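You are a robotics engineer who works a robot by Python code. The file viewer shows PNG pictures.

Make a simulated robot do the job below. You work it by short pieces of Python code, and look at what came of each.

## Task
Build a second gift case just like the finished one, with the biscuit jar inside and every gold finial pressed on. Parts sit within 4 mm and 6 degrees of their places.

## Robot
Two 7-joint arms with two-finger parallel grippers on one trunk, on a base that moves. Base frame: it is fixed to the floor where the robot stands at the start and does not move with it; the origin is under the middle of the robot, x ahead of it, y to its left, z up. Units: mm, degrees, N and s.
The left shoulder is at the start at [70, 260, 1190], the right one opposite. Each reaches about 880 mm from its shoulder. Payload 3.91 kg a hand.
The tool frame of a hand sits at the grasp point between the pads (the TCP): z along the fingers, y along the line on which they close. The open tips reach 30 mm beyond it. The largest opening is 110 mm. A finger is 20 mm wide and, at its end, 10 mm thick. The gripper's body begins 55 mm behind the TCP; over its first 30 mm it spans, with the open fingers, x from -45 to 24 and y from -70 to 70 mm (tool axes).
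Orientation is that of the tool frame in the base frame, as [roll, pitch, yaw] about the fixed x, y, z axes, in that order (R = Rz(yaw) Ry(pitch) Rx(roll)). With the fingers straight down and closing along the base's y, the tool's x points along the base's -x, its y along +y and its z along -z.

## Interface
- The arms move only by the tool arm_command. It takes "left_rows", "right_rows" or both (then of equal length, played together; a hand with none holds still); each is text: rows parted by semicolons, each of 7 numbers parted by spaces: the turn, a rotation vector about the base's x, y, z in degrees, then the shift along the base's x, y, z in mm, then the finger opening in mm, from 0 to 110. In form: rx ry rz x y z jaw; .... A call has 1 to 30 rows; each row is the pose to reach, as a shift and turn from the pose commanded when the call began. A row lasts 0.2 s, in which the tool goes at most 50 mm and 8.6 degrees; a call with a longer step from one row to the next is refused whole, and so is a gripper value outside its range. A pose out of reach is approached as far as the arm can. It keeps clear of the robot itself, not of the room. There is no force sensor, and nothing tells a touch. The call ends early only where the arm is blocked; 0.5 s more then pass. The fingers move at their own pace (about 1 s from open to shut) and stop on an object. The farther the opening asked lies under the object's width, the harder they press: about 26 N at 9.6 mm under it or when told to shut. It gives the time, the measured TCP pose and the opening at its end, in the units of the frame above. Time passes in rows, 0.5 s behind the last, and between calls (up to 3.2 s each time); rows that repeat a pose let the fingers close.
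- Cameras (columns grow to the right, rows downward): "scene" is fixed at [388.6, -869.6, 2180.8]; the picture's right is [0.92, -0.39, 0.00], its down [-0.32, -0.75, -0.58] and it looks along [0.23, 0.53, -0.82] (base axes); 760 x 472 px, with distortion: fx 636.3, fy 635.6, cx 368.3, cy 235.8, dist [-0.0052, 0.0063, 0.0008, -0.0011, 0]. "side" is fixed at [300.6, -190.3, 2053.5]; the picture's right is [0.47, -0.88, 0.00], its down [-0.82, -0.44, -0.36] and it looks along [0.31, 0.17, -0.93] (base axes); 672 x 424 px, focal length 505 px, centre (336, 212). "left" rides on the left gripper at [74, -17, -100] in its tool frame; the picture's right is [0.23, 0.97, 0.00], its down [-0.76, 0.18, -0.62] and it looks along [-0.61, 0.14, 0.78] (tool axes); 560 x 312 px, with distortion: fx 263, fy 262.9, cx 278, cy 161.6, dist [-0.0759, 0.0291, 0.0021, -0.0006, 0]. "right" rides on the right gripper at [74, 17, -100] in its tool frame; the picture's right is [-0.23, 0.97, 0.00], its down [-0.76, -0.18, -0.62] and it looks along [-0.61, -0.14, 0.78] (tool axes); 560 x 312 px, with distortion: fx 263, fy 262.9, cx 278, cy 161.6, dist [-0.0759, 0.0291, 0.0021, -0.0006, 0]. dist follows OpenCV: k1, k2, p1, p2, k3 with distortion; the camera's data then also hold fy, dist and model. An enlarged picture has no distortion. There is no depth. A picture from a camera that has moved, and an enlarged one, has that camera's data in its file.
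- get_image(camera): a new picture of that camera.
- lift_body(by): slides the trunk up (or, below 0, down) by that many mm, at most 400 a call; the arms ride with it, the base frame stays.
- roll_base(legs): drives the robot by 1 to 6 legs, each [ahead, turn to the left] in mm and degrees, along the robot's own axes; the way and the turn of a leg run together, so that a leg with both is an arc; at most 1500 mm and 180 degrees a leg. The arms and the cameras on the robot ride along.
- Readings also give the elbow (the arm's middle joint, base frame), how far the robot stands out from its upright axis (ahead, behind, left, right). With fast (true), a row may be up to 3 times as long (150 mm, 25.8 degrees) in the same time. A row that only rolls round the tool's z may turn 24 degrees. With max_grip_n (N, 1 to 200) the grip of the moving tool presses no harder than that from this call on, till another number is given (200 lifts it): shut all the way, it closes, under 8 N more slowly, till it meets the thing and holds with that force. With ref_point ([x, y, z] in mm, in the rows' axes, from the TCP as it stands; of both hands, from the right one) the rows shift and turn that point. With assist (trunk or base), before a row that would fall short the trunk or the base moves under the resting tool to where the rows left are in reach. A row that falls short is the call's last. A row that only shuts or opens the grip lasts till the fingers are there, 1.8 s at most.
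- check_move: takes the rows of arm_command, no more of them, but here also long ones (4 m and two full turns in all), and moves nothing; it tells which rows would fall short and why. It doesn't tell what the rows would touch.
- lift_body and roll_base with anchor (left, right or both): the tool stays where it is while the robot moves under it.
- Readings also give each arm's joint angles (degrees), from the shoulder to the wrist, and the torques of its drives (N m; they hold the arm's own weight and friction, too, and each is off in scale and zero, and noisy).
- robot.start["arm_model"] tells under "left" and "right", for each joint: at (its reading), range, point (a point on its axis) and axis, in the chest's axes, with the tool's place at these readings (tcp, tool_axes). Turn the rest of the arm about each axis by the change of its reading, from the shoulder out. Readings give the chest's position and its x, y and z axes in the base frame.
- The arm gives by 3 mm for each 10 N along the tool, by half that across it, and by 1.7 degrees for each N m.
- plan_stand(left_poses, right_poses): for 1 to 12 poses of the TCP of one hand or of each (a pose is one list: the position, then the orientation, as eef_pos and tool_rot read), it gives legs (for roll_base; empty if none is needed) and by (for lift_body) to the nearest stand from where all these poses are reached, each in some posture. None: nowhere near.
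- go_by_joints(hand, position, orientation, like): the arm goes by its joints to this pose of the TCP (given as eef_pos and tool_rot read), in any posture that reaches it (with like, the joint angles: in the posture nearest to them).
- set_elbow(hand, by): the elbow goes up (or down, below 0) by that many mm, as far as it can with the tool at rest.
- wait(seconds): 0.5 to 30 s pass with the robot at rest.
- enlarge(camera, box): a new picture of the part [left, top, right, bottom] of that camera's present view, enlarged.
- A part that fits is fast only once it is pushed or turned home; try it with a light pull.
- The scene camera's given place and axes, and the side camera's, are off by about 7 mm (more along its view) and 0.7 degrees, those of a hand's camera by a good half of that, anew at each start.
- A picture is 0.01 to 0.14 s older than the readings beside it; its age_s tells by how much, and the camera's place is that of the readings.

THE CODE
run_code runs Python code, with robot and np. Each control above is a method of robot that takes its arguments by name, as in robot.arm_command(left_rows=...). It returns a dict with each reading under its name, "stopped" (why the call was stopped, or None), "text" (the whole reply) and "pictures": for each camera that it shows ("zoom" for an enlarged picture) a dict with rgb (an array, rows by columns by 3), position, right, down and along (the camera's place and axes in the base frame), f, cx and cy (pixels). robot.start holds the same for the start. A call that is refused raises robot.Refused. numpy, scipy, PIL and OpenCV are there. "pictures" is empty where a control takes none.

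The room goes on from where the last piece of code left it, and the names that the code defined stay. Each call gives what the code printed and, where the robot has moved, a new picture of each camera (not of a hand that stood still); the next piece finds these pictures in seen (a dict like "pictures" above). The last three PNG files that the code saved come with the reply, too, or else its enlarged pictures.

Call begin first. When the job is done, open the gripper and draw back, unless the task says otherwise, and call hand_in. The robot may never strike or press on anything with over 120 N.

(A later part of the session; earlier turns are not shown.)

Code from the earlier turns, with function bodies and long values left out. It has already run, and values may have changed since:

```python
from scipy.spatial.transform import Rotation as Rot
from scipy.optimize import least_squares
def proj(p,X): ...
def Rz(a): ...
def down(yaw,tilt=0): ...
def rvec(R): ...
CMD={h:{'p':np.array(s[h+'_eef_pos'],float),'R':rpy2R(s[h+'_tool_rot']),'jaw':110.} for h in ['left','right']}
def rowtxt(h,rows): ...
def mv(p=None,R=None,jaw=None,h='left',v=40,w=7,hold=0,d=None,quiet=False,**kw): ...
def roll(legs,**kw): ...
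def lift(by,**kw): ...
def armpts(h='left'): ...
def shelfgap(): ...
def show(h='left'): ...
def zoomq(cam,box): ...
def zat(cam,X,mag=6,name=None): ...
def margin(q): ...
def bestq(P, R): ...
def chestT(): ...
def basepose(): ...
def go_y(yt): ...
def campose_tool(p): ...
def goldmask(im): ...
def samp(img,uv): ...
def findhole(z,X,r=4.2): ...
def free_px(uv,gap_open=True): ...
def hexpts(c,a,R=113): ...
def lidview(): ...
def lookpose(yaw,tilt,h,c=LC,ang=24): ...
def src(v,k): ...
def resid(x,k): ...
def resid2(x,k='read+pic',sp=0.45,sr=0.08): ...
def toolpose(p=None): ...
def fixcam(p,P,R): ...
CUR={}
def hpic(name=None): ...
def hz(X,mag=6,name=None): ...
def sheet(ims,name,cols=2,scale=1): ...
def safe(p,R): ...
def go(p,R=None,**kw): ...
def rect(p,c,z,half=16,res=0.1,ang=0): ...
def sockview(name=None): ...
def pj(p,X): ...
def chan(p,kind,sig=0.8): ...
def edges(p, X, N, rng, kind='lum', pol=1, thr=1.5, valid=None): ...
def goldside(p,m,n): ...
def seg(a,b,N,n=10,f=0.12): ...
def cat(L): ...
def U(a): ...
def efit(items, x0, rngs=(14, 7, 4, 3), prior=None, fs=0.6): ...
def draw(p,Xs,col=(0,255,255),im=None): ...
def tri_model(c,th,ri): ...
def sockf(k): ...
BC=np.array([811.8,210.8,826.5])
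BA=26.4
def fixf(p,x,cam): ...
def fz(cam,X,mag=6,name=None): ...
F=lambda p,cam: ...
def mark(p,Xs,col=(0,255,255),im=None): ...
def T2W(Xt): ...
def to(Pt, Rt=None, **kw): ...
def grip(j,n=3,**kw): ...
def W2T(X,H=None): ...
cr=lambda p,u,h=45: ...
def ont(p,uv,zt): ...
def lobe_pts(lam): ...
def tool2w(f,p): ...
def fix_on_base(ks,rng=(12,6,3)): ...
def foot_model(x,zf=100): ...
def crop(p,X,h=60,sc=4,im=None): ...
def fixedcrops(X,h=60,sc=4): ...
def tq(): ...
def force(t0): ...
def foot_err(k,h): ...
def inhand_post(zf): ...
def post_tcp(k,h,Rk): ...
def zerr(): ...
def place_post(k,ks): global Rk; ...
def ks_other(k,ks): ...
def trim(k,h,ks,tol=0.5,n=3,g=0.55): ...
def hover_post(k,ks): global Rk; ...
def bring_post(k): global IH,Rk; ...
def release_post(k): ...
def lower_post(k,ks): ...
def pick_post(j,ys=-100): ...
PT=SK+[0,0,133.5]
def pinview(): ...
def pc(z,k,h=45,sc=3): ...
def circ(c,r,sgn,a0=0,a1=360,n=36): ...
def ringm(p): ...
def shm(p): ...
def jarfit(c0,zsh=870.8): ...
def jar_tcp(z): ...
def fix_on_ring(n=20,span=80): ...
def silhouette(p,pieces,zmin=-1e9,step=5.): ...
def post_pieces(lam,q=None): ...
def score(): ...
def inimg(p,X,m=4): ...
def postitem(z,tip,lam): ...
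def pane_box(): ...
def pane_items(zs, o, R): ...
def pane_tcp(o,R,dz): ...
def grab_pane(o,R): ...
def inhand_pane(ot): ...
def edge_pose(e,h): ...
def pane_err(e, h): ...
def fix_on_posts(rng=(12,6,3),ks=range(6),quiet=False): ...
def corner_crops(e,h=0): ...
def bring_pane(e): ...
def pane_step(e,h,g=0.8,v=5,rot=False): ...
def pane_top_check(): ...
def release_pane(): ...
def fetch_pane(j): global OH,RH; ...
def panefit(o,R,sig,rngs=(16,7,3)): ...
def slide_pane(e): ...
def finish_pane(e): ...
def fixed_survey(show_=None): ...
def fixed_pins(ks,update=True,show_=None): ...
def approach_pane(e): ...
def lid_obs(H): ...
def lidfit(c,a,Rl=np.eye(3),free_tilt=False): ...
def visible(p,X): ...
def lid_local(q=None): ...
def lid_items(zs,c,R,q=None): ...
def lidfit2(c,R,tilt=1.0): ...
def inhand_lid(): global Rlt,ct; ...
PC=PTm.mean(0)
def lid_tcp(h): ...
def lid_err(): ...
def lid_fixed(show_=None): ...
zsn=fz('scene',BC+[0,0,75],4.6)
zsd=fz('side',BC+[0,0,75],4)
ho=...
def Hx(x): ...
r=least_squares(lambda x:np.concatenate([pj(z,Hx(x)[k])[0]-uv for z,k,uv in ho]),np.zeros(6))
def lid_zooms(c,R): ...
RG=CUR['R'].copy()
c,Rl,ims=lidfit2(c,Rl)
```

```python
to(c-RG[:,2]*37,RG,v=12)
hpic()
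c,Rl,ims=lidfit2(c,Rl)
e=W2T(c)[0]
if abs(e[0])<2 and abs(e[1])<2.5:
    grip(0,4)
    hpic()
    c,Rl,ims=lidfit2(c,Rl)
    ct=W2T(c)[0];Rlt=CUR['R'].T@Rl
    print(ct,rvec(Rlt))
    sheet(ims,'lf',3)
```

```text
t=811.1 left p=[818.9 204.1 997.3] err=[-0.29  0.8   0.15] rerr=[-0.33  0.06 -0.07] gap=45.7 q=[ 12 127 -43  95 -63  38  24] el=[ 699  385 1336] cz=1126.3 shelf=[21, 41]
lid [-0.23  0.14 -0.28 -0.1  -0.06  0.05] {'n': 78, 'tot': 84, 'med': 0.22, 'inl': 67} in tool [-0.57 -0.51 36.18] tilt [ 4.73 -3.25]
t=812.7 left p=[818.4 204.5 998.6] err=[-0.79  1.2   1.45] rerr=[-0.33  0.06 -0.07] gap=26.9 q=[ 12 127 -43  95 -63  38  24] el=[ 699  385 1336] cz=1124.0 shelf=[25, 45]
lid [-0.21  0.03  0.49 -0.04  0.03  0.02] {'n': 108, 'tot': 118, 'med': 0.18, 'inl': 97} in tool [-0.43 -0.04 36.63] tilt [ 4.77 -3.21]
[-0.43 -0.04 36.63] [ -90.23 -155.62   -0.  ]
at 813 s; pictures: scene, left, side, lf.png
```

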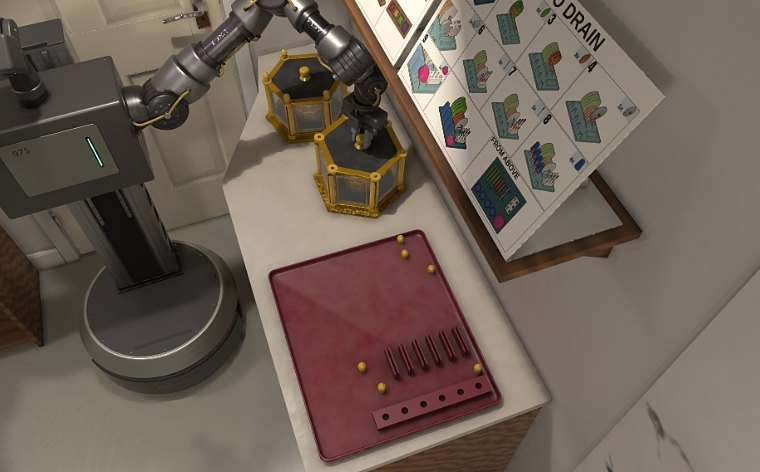

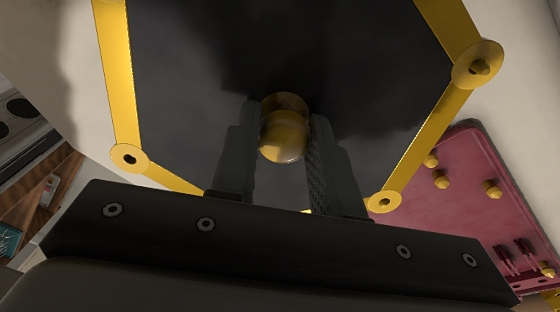

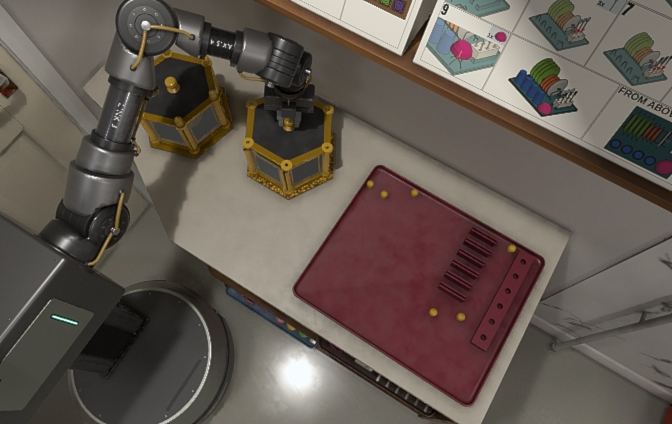

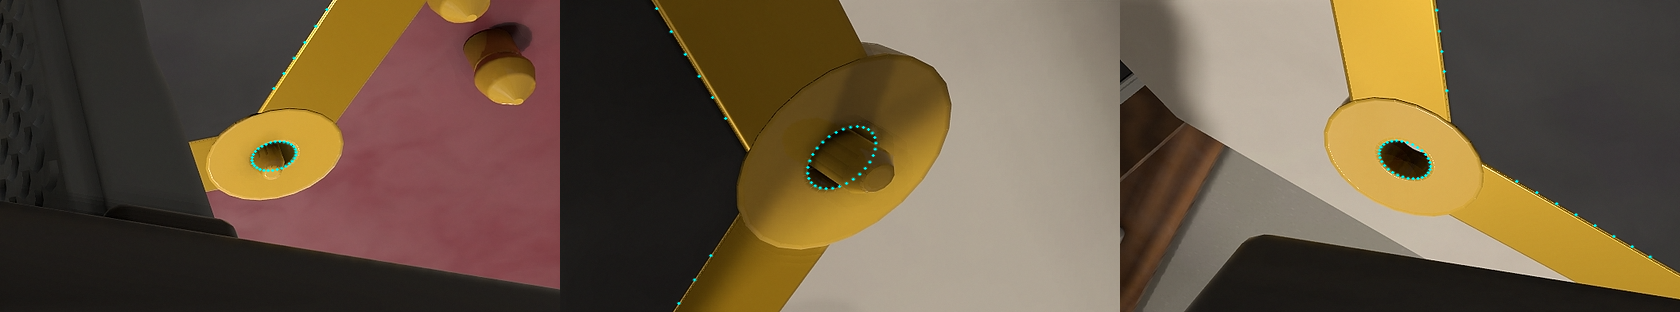

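```python
hpic()
P0=CUR['P'].copy();R0=CUR['R'].copy();c0=T2W(ct)[0]
P1,R1=lid_tcp(8)
print(P0,P1,rvec(R1@R0.T))
t0=tq()
rv=rvec(R1@R0.T)
c1=P1+R1@ct
for a in (0.25,0.5):
    Ra=Rot.from_rotvec(rv*a,degrees=True).as_matrix()@R0
    b=min(1,a*1.5)
    ca=np.r_[c0[:2]+(c1[:2]-c0[:2])*b,c0[2]+(c1[2]-c0[2])*a]
    to(ca-Ra@ct,Ra,v=2,w=0.6)
    hpic();print('F',force(t0),lid_err())
ims=inhand_lid();sheet(ims,'lf',3);print(lid_err())
fixedcrops(PC)
```

```text
[818.36 204.25 997.84] [ 812.44  210.53 1012.63] [-3.24 -4.76 -0.63]
t=813.8 left p=[ 816.8  206.3 1000.9] err=[-0.55  0.9   0.01] rerr=[-0.14 -0.18  0.04] gap=26.9 q=[ 14 127 -43  97 -63  36  25] el=[ 695  392 1335] cz=1124.0 shelf=[25, 45]
F [ 1.8  -0.65 -2.81] (array([ 2.68, -3.02, -4.47]), array([2.58, 3.31, 0.59]))
t=814.8 left p=[ 813.9  209.  1006.3] err=[-0.89  1.03  0.18] rerr=[0.02 0.12 0.04] gap=26.9 q=[ 16 128 -44  99 -63  35  25] el=[ 694  404 1341] cz=1124.0 shelf=[26, 44]
F [-0.13 -0.5  -0.97] (array([-0.58, -0.59,  1.63]), array([1.8 , 2.66, 0.21]))
lid [-0.09  0.06  0.04 -0.07  0.01  0.05] {'n': 114, 'tot': 118, 'med': 0.17, 'inl': 111} in tool [-0.48 -0.14 36.59] tilt [ 2.68 -1.73]
(array([-0.66, -0.53,  1.67]), array([1.74, 2.68, 0.26]))
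at 815 s; pictures: scene, left, side, lf.png
```

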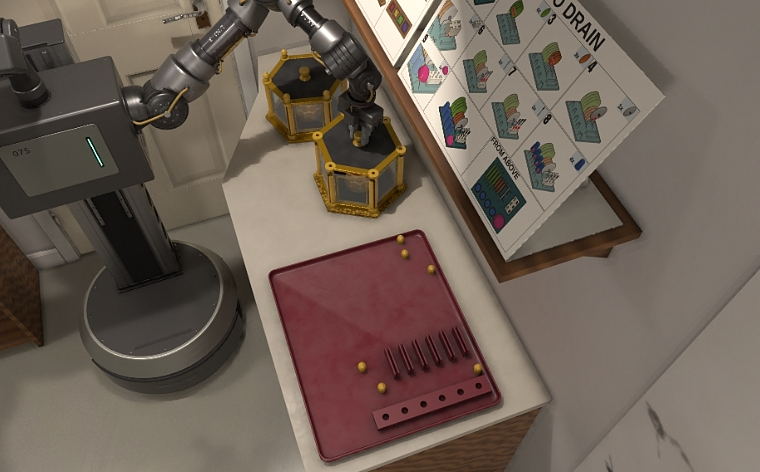

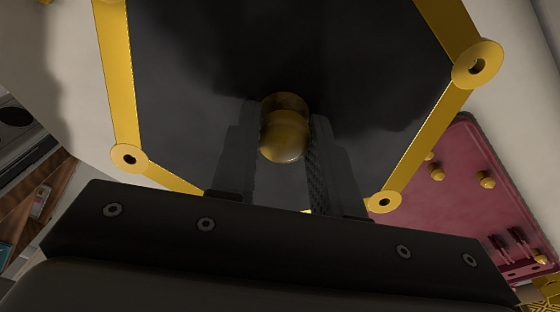

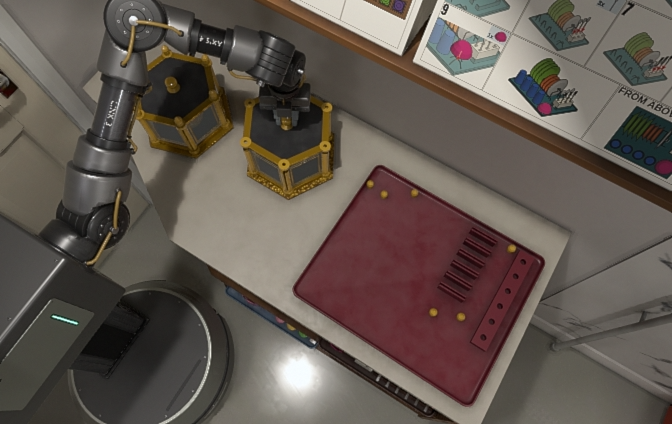

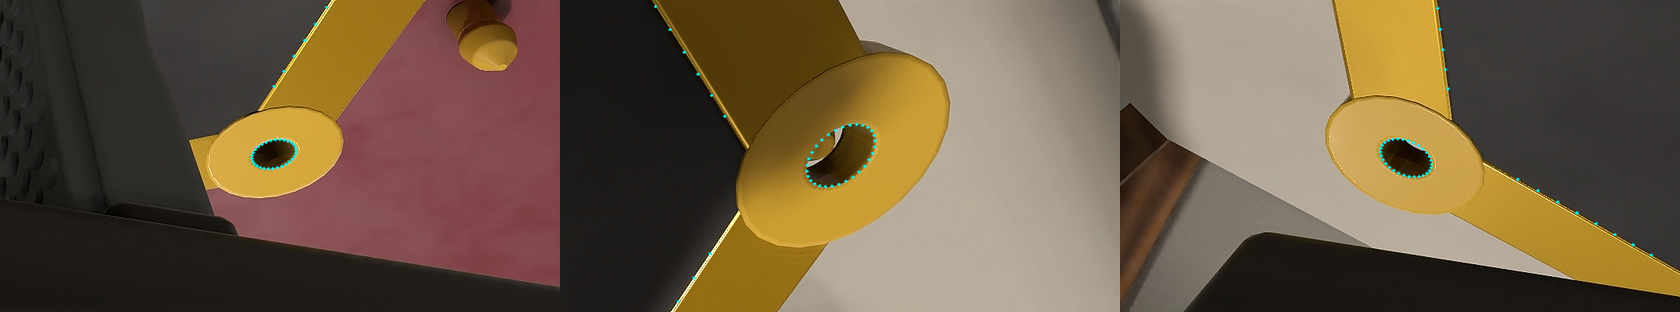

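```python
P1,R1=lid_tcp(8)
to(P1,R1,v=2,w=0.8)
hpic();print('F',force(t0),lid_err())
to(*lid_tcp(30),v=6)
hpic();print('F',force(t0),lid_err())
ims=inhand_lid();print(lid_err())
fixed_pins(range(6),update=False,show_='pins');
a=fz('scene',BC+[0,0,70],4.2,'sc');b=fz('side',BC+[0,0,70],3.6,'sd')
```

```text
t=816.2 left p=[ 813.6  210.9 1012.2] err=[-0.14  1.3  -0.33] rerr=[0.23 0.03 0.13] gap=26.9 q=[ 19 130 -44 102 -62  32  27] el=[ 691  415 1341] cz=1124.0 shelf=[27, 45]
F [-1.11  1.6   1.71] (array([ 1.16, -0.02,  8.06]), array([ 0.14, -0.1 ,  0.18]))
t=817.4 left p=[ 812.6  209.9 1035.6] err=[-0.04  0.2   1.13] rerr=[-0.22  0.21 -0.19] gap=26.9 q=[ 18 132 -43 101 -63  35  25] el=[ 681  417 1356] cz=1124.0 shelf=[30, 41]
F [-1.64  2.07  1.61] (array([ 0.18, -0.94, 30.58]), array([-0.37,  0.16, -0.35]))
lid [ 0.   -0.01 -0.    0.02 -0.   -0.01] {'n': 110, 'tot': 118, 'med': 0.15, 'inl': 106} in tool [-0.48 -0.12 36.59] tilt [0.16 0.35]
(array([ 0.19, -0.95, 30.57]), array([-0.35,  0.16, -0.36]))
pin 0 [[-0.0, -0.35], [0.35, 0.2]] [0 0] was [ 0.2 -0.8]
pin 1 [[0.0, -0.35], [-0.34, 0.34]] [0 0] was [-0.05 -0.8 ]
pin 2 [[0.19, -0.17], [-0.29, 0.22]] [0.   0.82] was [ 0.6 -0.8]
pin 3 [[-0.6, -0.23], [-0.62, 0.11]] [0.96 0.84] was [ 0.4 -0.2]
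pin 4 [[-0.3, -0.25], [-0.29, 0.32]] [0.58 0.69] was [ 0.2 -0.3]
pin 5 [[-0.44, -1.15], [0.24, -0.32]] [0.92 0.48] was [-0.2  0. ]
at 817 s; pictures: scene, left, side, pins.png, sc.png, sd.png
```

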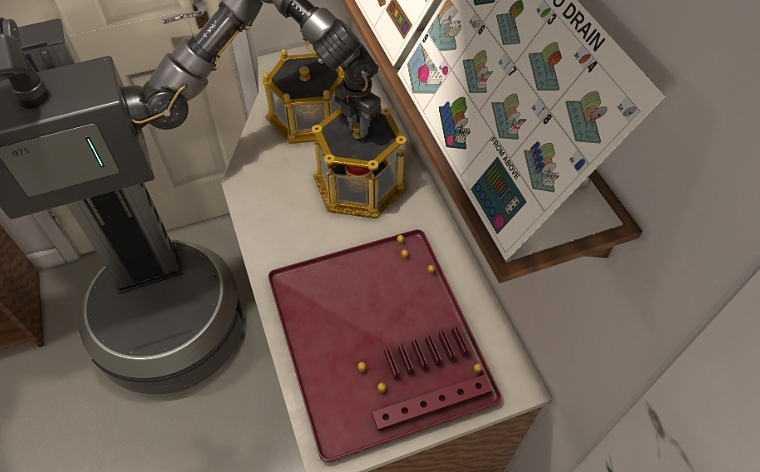

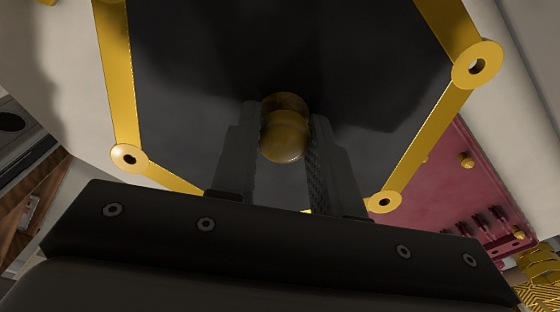

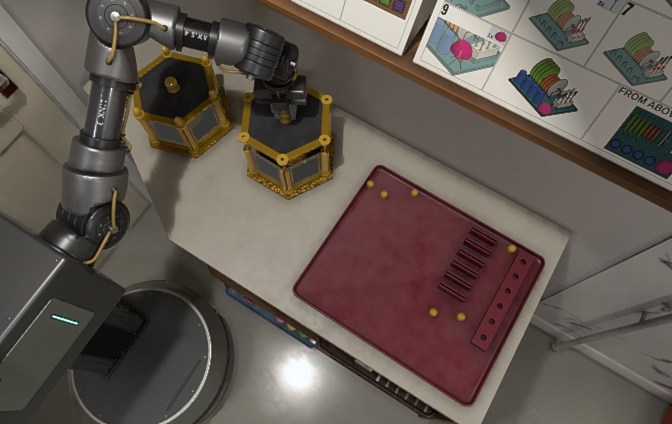

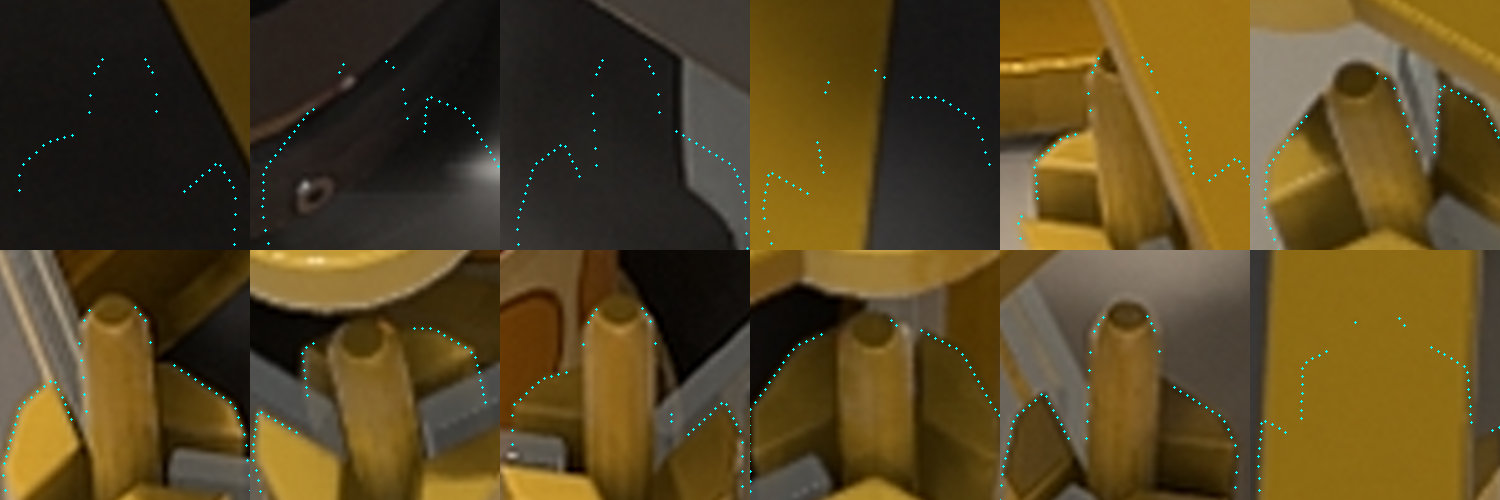

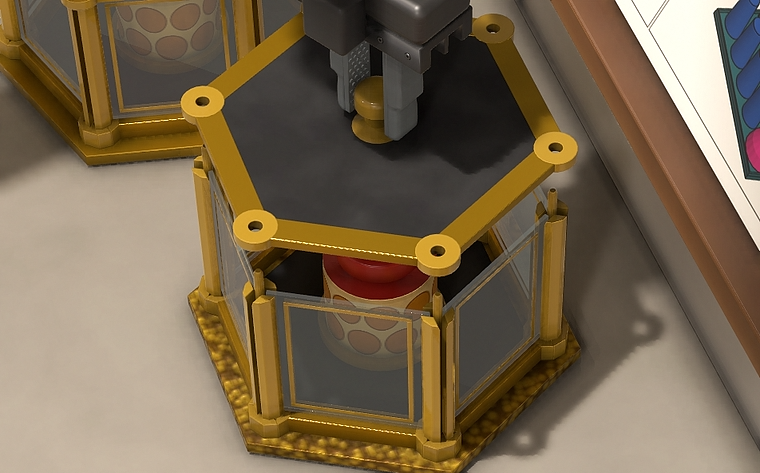

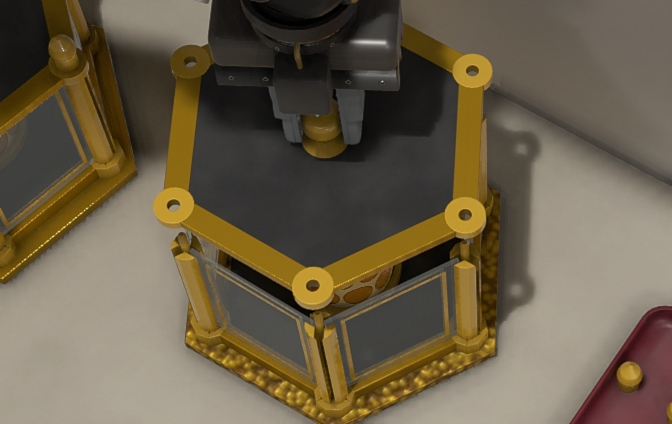

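```python
P1,R1=lid_tcp(34)
to(P1+[-75,-75,0],R1,v=20)
fixed_pins(range(6),update=False,show_='pins');
a=fz('scene',BC+[0,0,70],4.2,'sc');b=fz('side',BC+[0,0,70],3.6,'sd')
```

```text
t=819.2 left p=[ 735.9  133.7 1040.1] err=[-1.45 -1.74  2.2 ] rerr=[-0.34  0.14 -0.04] gap=26.9 q=[  9 130 -24 108 -64  34  43] el=[ 678  371 1361] cz=1124.0 shelf=[28, 47]
pin 0 [[-0.52, -1.02], [0.35, 0.2]] [0.91 0.  ] was [ 0.2 -0.8]
pin 1 [[0.63, -0.39], [0.35, 0.2]] [0 0] was [-0.05 -0.8 ]
pin 2 [[0.93, -0.55], [0.1, 0.42]] [0.   0.93] was [ 0.6 -0.8]
pin 3 [[0.0, -0.35], [0.35, 0.2]] [0 0] was [ 0.4 -0.2]
pin 4 [[-0.09, -3.07], [0.35, 0.2]] [0 0] was [ 0.2 -0.3]
pin 5 [[-0.35, -0.96], [0.2, -0.27]] [1.   0.89] was [-0.2  0. ]
at 819 s; pictures: scene, left, side, pins.png, sc.png, sd.png
```

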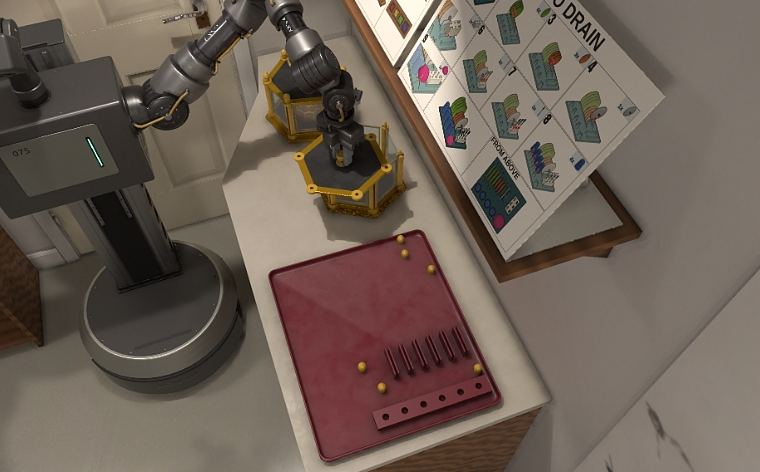

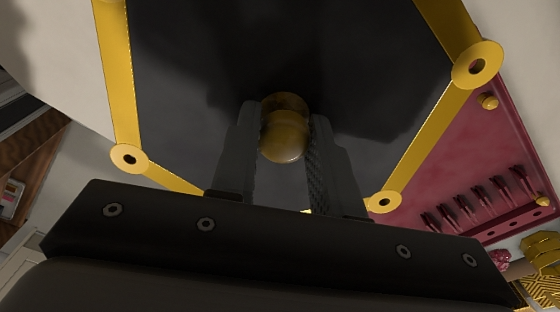

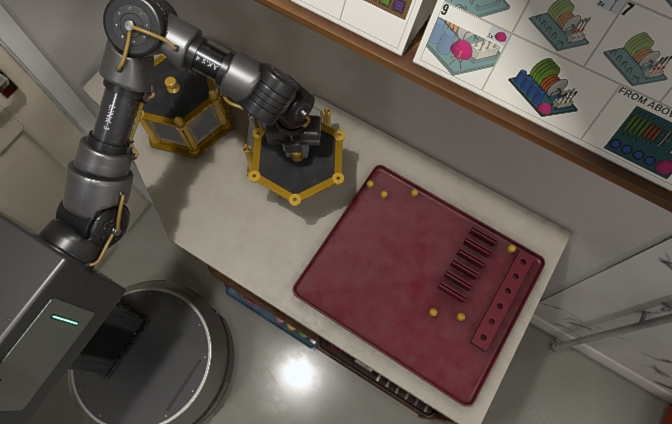

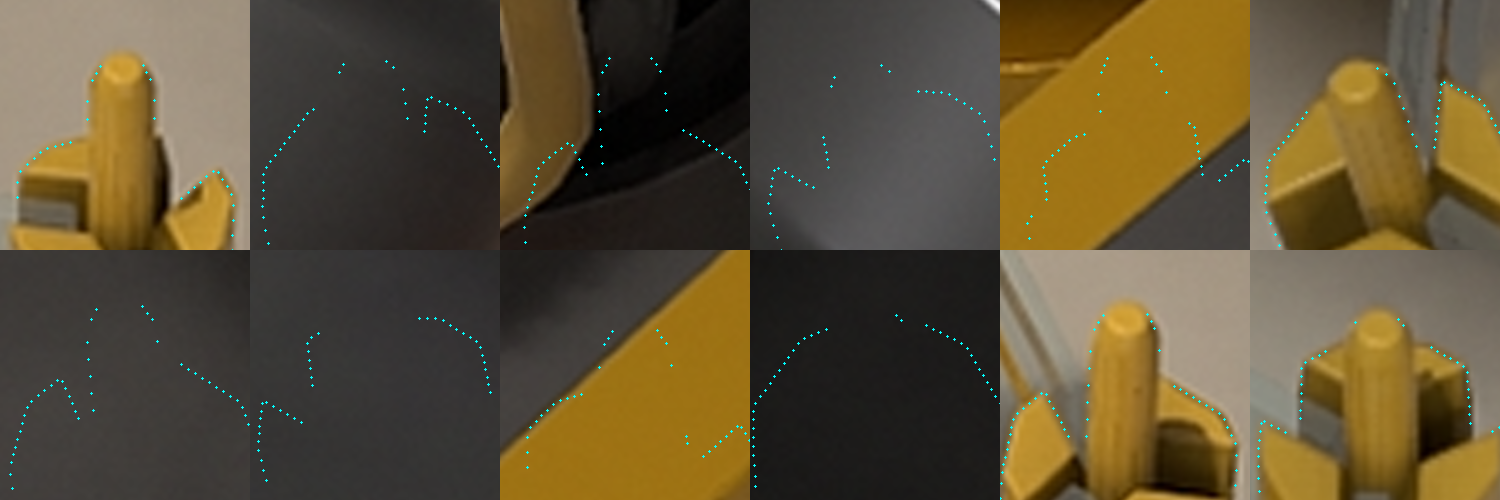

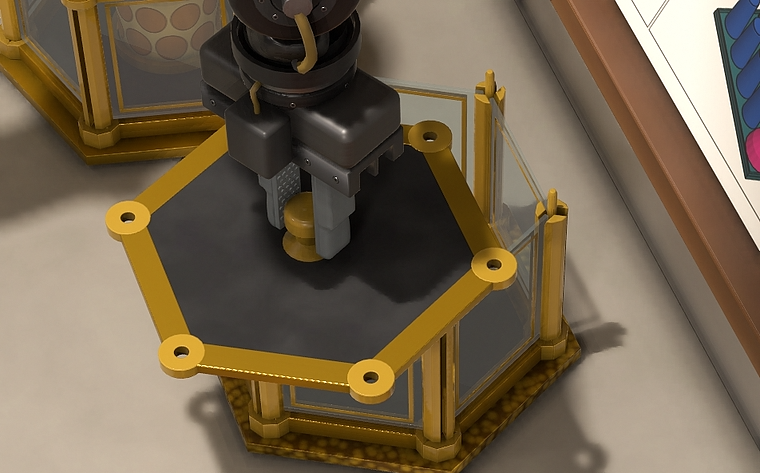

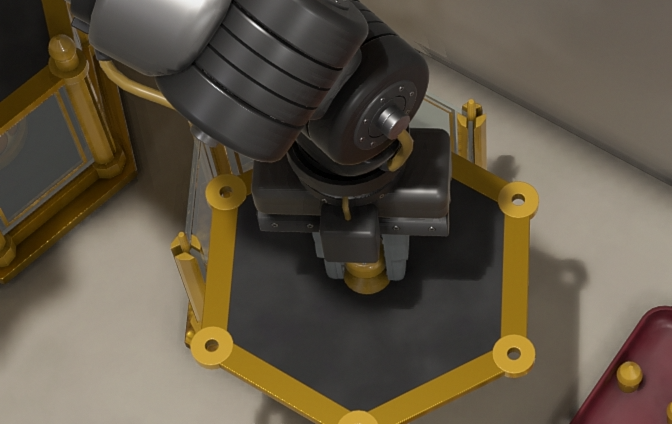

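```python
to(P1+[15,-110,0],R1,v=20)
fixed_pins([0,1,2],update=False,show_='pins');
a=fz('scene',BC+[0,0,70],4.2,'sc');b=fz('side',BC+[0,0,70],3.6,'sd')
```

```text
t=820.8 left p=[ 828.7  101.4 1035. ] err=[ 0.28 -0.86 -1.25] rerr=[0.09 0.04 0.1 ] gap=26.9 q=[ -8 129 -24  83 -62  42  27] el=[ 679  306 1346] cz=1124.0 shelf=[29, 41]
pin 0 [[-0.0, -0.35], [0.27, 0.03]] [0 0] was [ 0.2 -0.8]
pin 1 [[-0.45, -0.63], [-0.08, 0.62]] [0.57 0.66] was [-0.05 -0.8 ]
pin 2 [[-0.09, -0.34], [0.19, 0.58]] [0.77 1.  ] was [ 0.6 -0.8]
at 821 s; pictures: scene, left, side, pins.png, sc.png, sd.png
```

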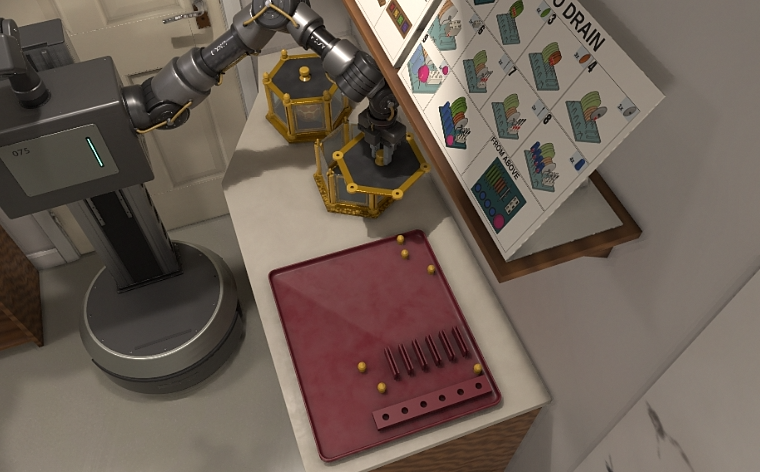

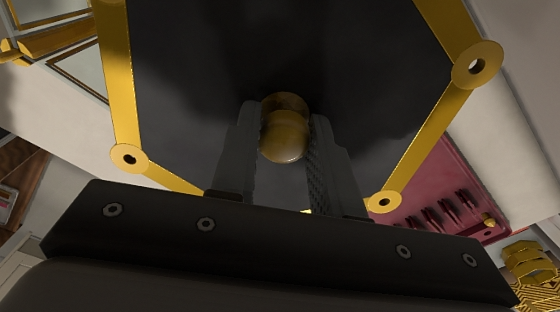

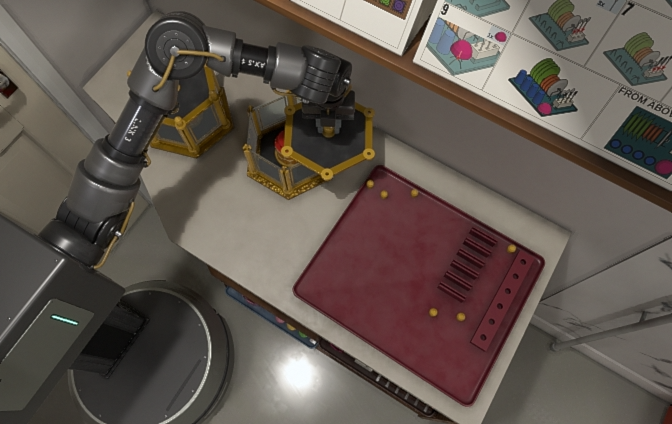

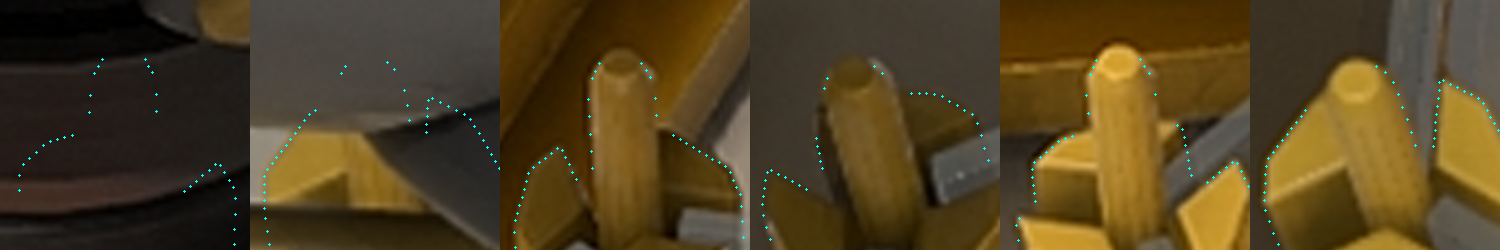

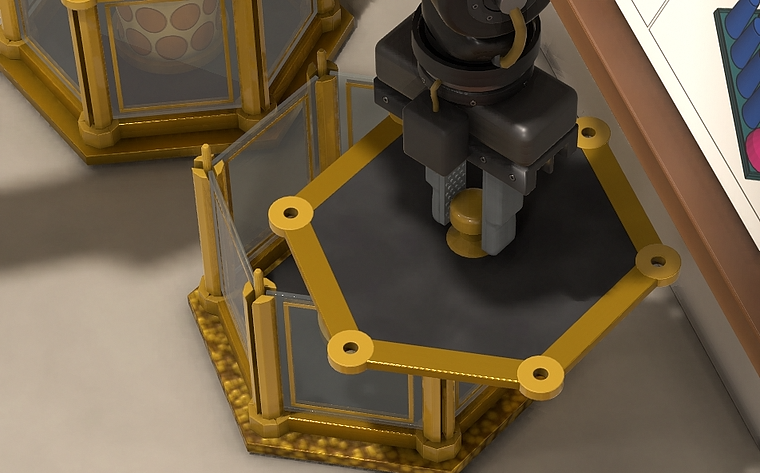

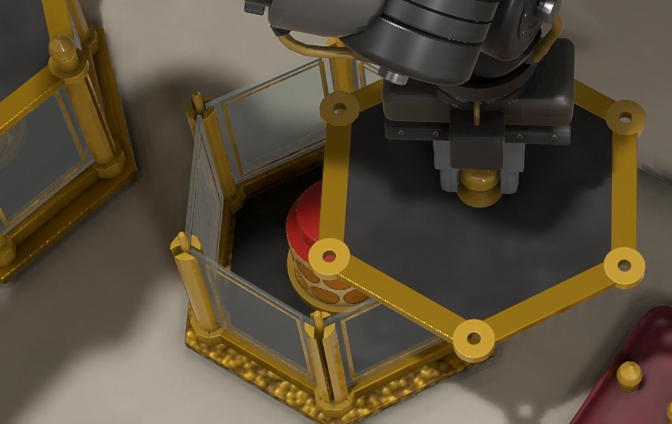

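```python
PC=np.array([811.7,210.5,959.3])
hpic();to(*lid_tcp(30),v=20)
hpic();ims=inhand_lid();print(lid_err())
to(*lid_tcp(18),v=5);hpic();print(lid_err())
f=lid_fixed('lfx');print(f)
```

```text
t=822.5 left p=[ 810.2  210.  1035.3] err=[-1.66 -1.16 -0.44] rerr=[-0.02  0.13  0.34] gap=26.9 q=[ 19 132 -43 101 -63  35  26] el=[ 679  421 1359] cz=1124.3 shelf=[30, 41]
lid [ 0.01 -0.    0.01  0.02  0.01 -0.01] {'n': 110, 'tot': 118, 'med': 0.13, 'inl': 106} in tool [-0.47 -0.12 36.59] tilt [0.1  0.14]
(array([-1.67, -0.84, 30.56]), array([-0.14,  0.1 ,  0.23]))
t=823.4 left p=[ 813.3  211.9 1021.6] err=[-0.17 -0.01 -1.57] rerr=[-0.29  0.27 -0.03] gap=26.9 q=[ 19 131 -44 102 -62  33  26] el=[ 686  421 1348] cz=1124.3 shelf=[28, 44]
(array([ 0.96,  1.18, 16.73]), array([-0.19,  0.14, -0.38]))
scene lid - estimate [ 0.29  0.7  -0.14] {'n': 130, 'tot': 152, 'med': 0.34, 'inl': 122}
side lid - estimate [ 0.59  0.68 -0.09] {'n': 78, 'tot': 96, 'med': 0.24, 'inl': 77}
[ 0.44  0.69 -0.11]
at 823 s; pictures: scene, left, side, lfx.png
```

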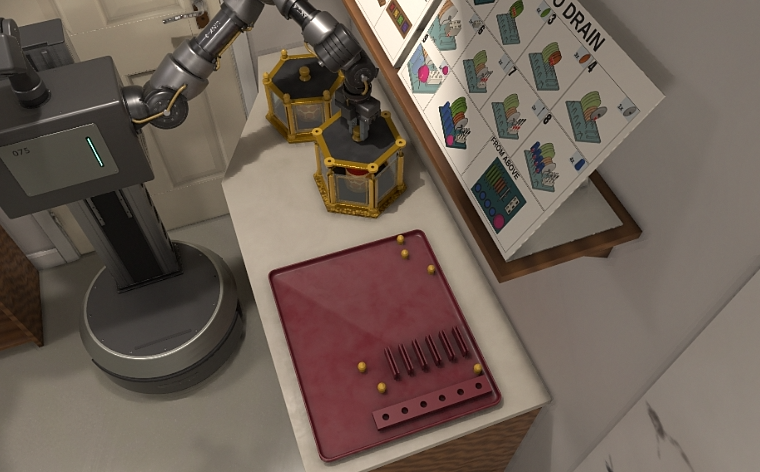

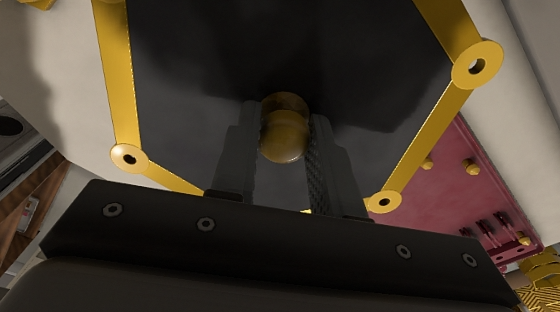

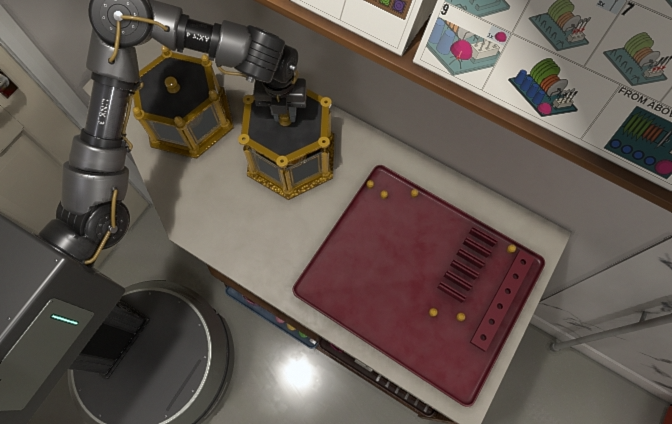

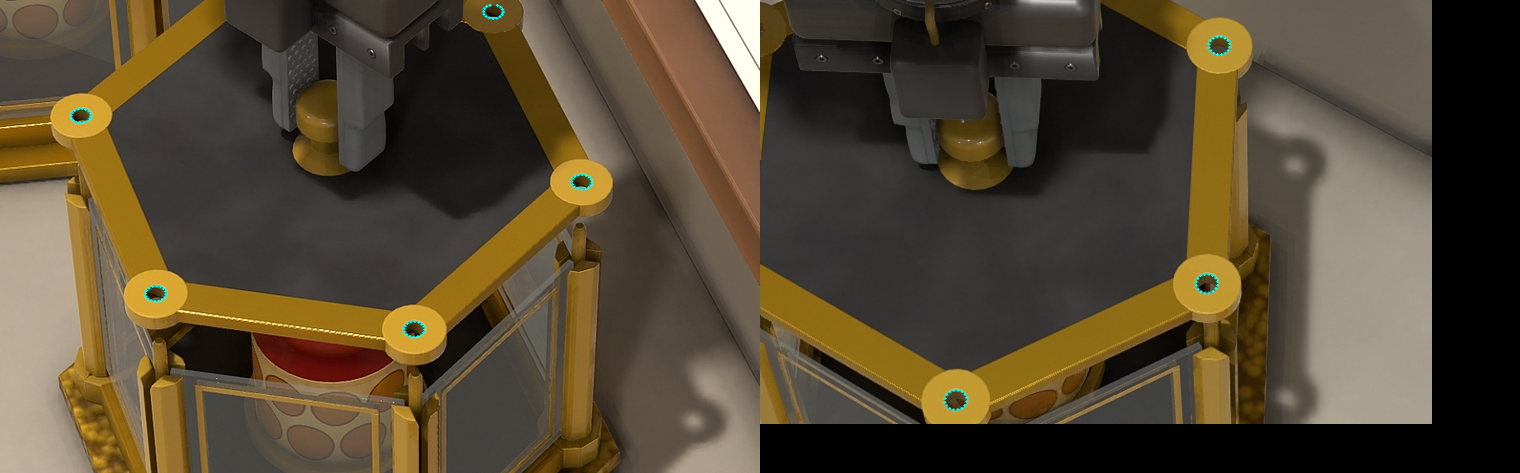

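```python
def lidstep(h,g=0.6,v=3):
    hpic();e,r=lid_err();f=lid_fixed()
    ex=e[:2]+0.6*f[:2]; rr=r+[0,0,0.6*f[2]]
    print('  err',ex,'h',e[2],'rot',rr)
    Rn=Rot.from_rotvec(-g*rr,degrees=True).as_matrix()@CMD['left']['R']
    mv(CMD['left']['p']+np.r_[-g*ex,h-e[2]],Rn,v=v)
    hpic();print(lid_err())
lidstep(9,0.7)
lidstep(2.5,0.6)
f=lid_fixed('lfx');print(f)
```

```text
scene lid - estimate [ 0.29  0.7  -0.14] {'n': 131, 'tot': 152, 'med': 0.36, 'inl': 122}
side lid - estimate [ 0.59  0.68 -0.09] {'n': 78, 'tot': 96, 'med': 0.23, 'inl': 77}
  err [1.22 1.6 ] h 16.72884461261815 rot [-0.19  0.14 -0.44]
t=824.5 left p=[ 811.6  210.5 1015.1] err=[-1.01 -0.29 -0.35] rerr=[0.11 0.18 0.16] gap=26.9 q=[ 19 130 -44 102 -62  32  27] el=[ 687  417 1346] cz=1124.3 shelf=[27, 45]
(array([-0.35,  0.63, 10.2 ]), array([ 0.29, -0.07,  0.16]))
scene lid - estimate [ 0.47 -0.35 -0.16] {'n': 124, 'tot': 146, 'med': 0.33, 'inl': 118}
side lid - estimate [ 0.8   0.31 -0.11] {'n': 80, 'tot': 96, 'med': 0.22, 'inl': 79}
  err [0.03 0.61] h 10.197192315880148 rot [ 0.29 -0.07  0.08]
t=825.5 left p=[ 811.6  209.6 1007.6] err=[-1.   -0.82 -0.15] rerr=[0.28 0.14 0.2 ] gap=26.9 q=[ 19 129 -45 102 -62  32  27] el=[ 692  414 1342] cz=1124.3 shelf=[27, 46]
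(array([-0.32, -0.87,  3.18]), array([ 0.29, -0.02,  0.12]))
scene lid - estimate [ 1.06  0.18 -0.14] {'n': 127, 'tot': 146, 'med': 0.41, 'inl': 115}
side lid - estimate [ 1.32  0.72 -0.11] {'n': 80, 'tot': 96, 'med': 0.2, 'inl': 79}
[ 1.19  0.45 -0.12]
at 826 s; pictures: scene, left, side, lfx.png
```

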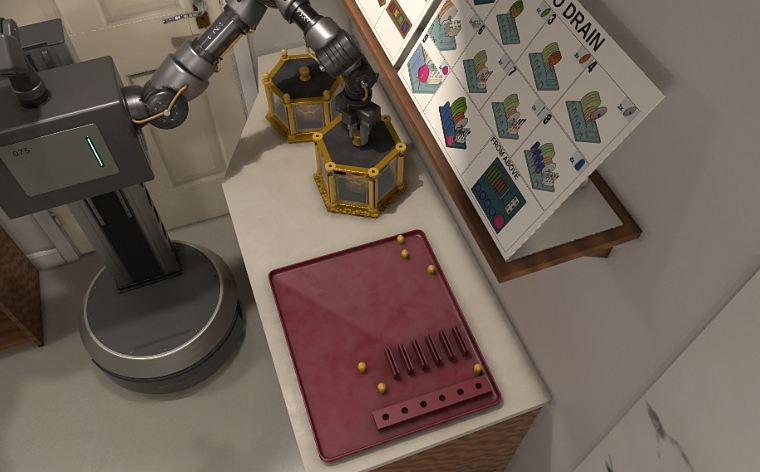

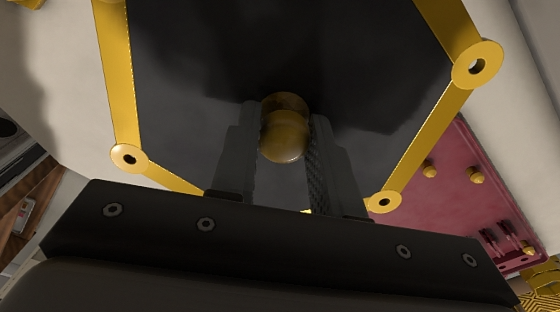

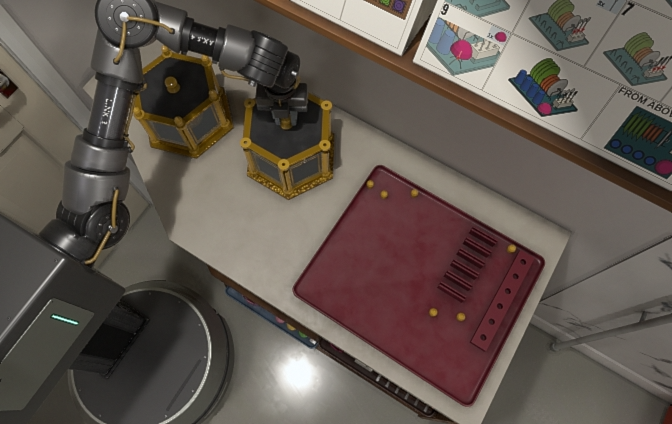

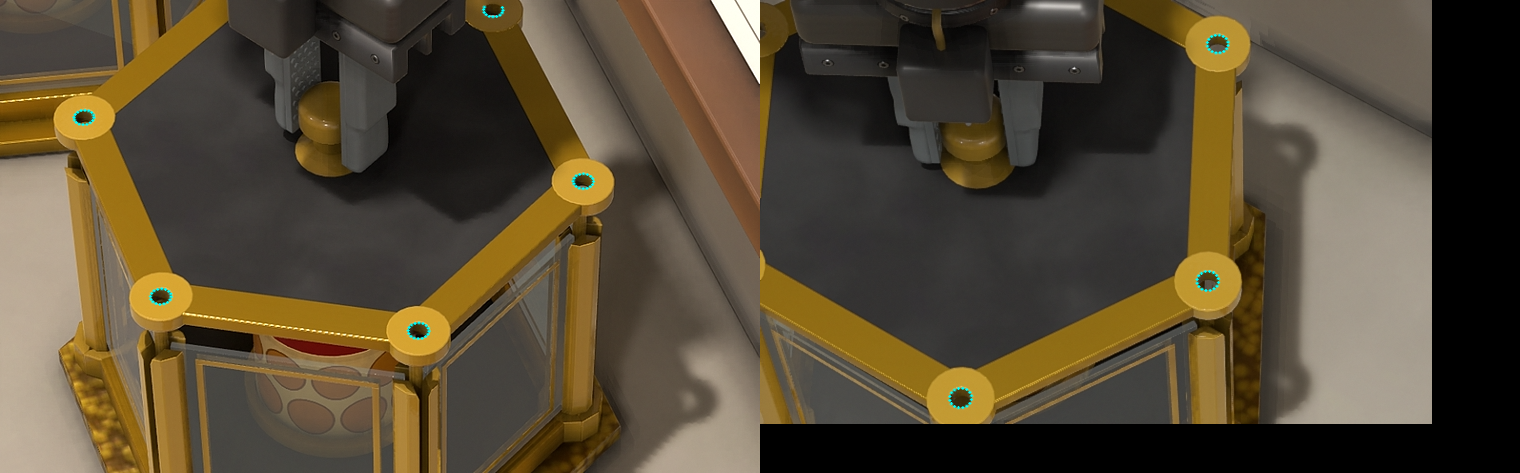

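```python
t0=tq()
mv(d=[-0.3,0.4,-5.5],v=2);hpic();print('F',force(t0));inhand_lid();print(lid_err())
F=force(t0)
if F[2]<6:
    mv(d=[0,0,-5],v=2);hpic();print('F',force(t0));ims=inhand_lid();print(lid_err());sheet(ims,'lf',3)
```

```text
t=826.4 left p=[ 812.   211.7 1002.2] err=[-0.3   0.88 -0.05] rerr=[0.19 0.1  0.2 ] gap=26.9 q=[ 20 129 -45 103 -62  30  28] el=[ 692  418 1339] cz=1124.3 shelf=[27, 47]
F [ 0.77  0.08 -0.41]
lid [-0.01  0.02 -0.01 -0.01  0.   -0.  ] {'n': 114, 'tot': 118, 'med': 0.19, 'inl': 109} in tool [-0.47 -0.14 36.59] tilt [-0.07 -0.23]
(array([-0.33,  0.23, -2.78]), array([ 0.23, -0.07,  0.08]))
t=827.4 left p=[812.4 211.5 996.7] err=[ 0.1   0.68 -0.55] rerr=[0.28 0.14 0.2 ] gap=26.9 q=[ 20 128 -46 103 -61  30  28] el=[ 694  417 1336] cz=1124.3 shelf=[27, 47]
F [ 0.19 -0.5  -0.58]
lid [-0.    0.01 -0.01  0.01 -0.01 -0.  ] {'n': 117, 'tot': 118, 'med': 0.13, 'inl': 115} in tool [-0.47 -0.14 36.6 ] tilt [-0.04 -0.31]
(array([ 0.62,  0.98, -7.76]), array([ 0.31, -0.04,  0.14]))
at 827 s; pictures: scene, left, side, lf.png
```

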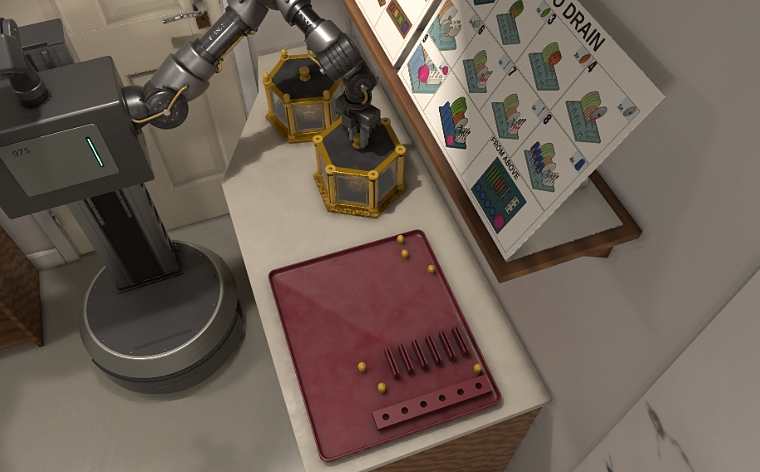

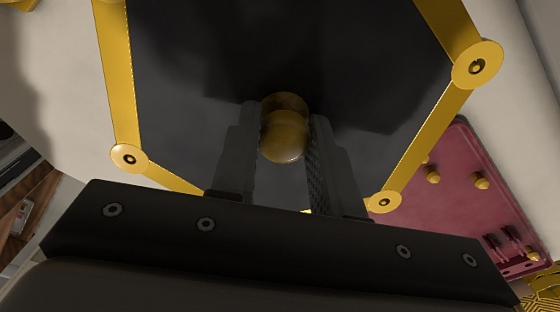

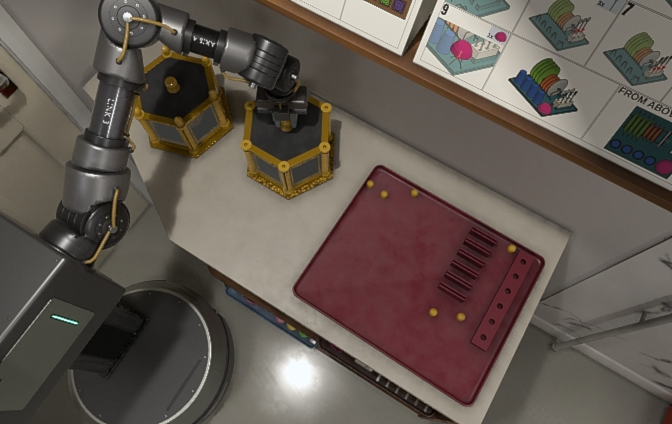

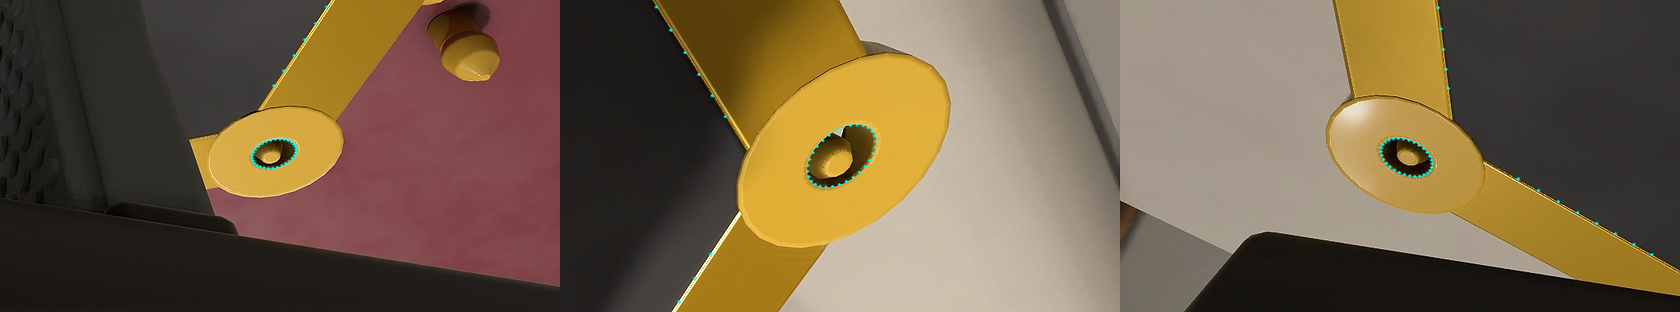

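```python
for dz in (-5,-5,-3):
    mv(d=[-0.1,-0.15,dz],v=2);hpic();F=force(t0);print('F',F,lid_err())
    if F[2]>6: break
ims=inhand_lid();print(lid_err());sheet(ims,'lf',3)
a=fz('scene',BC+[0,0,70],4.2,'sc');b=fz('side',BC+[0,0,70],3.6,'sd')
```

```text
t=828.3 left p=[811.7 211.2 990.8] err=[-0.5   0.53 -1.45] rerr=[0.28 0.14 0.2 ] gap=26.9 q=[ 20 128 -46 103 -61  29  28] el=[ 696  416 1330] cz=1124.3 shelf=[27, 47]
F [ 1.38 -0.46 -1.25] (array([  0.15,   0.09, -14.29]), array([ 0.27, -0.07,  0.14]))
t=829.2 left p=[810.9 210.2 987.1] err=[-1.2  -0.32 -0.15] rerr=[0.19 0.1  0.1 ] gap=26.9 q=[ 20 127 -46 103 -61  29  28] el=[ 698  415 1331] cz=1124.3 shelf=[27, 47]
F [ 1.96 -0.51 -1.28] (array([ -1.01,   0.03, -17.26]), array([ 0.2 , -0.1 ,  0.05]))
t=830.0 left p=[810.2 209.7 986.8] err=[-1.8  -0.67  2.55] rerr=[ 0.19 -0.12  0.1 ] gap=26.9 q=[ 20 127 -47 104 -61  28  28] el=[ 699  417 1329] cz=1124.4 shelf=[28, 48]
F [ 2.71 -0.78  1.05] (array([ -1.83,  -0.56, -18.01]), array([ 0.12, -0.3 ,  0.04]))
lid [ 0.06 -0.1  -0.05 -0.02  0.22 -0.07] {'n': 99, 'tot': 118, 'med': 0.14, 'inl': 93} in tool [-0.46 -0.03 36.64] tilt [-0.08 -0.1 ]
(array([ -1.77,  -0.66, -18.05]), array([ 0.1 , -0.08, -0.03]))
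at 830 s; pictures: scene, left, side, lf.png, sc.png, sd.png
```

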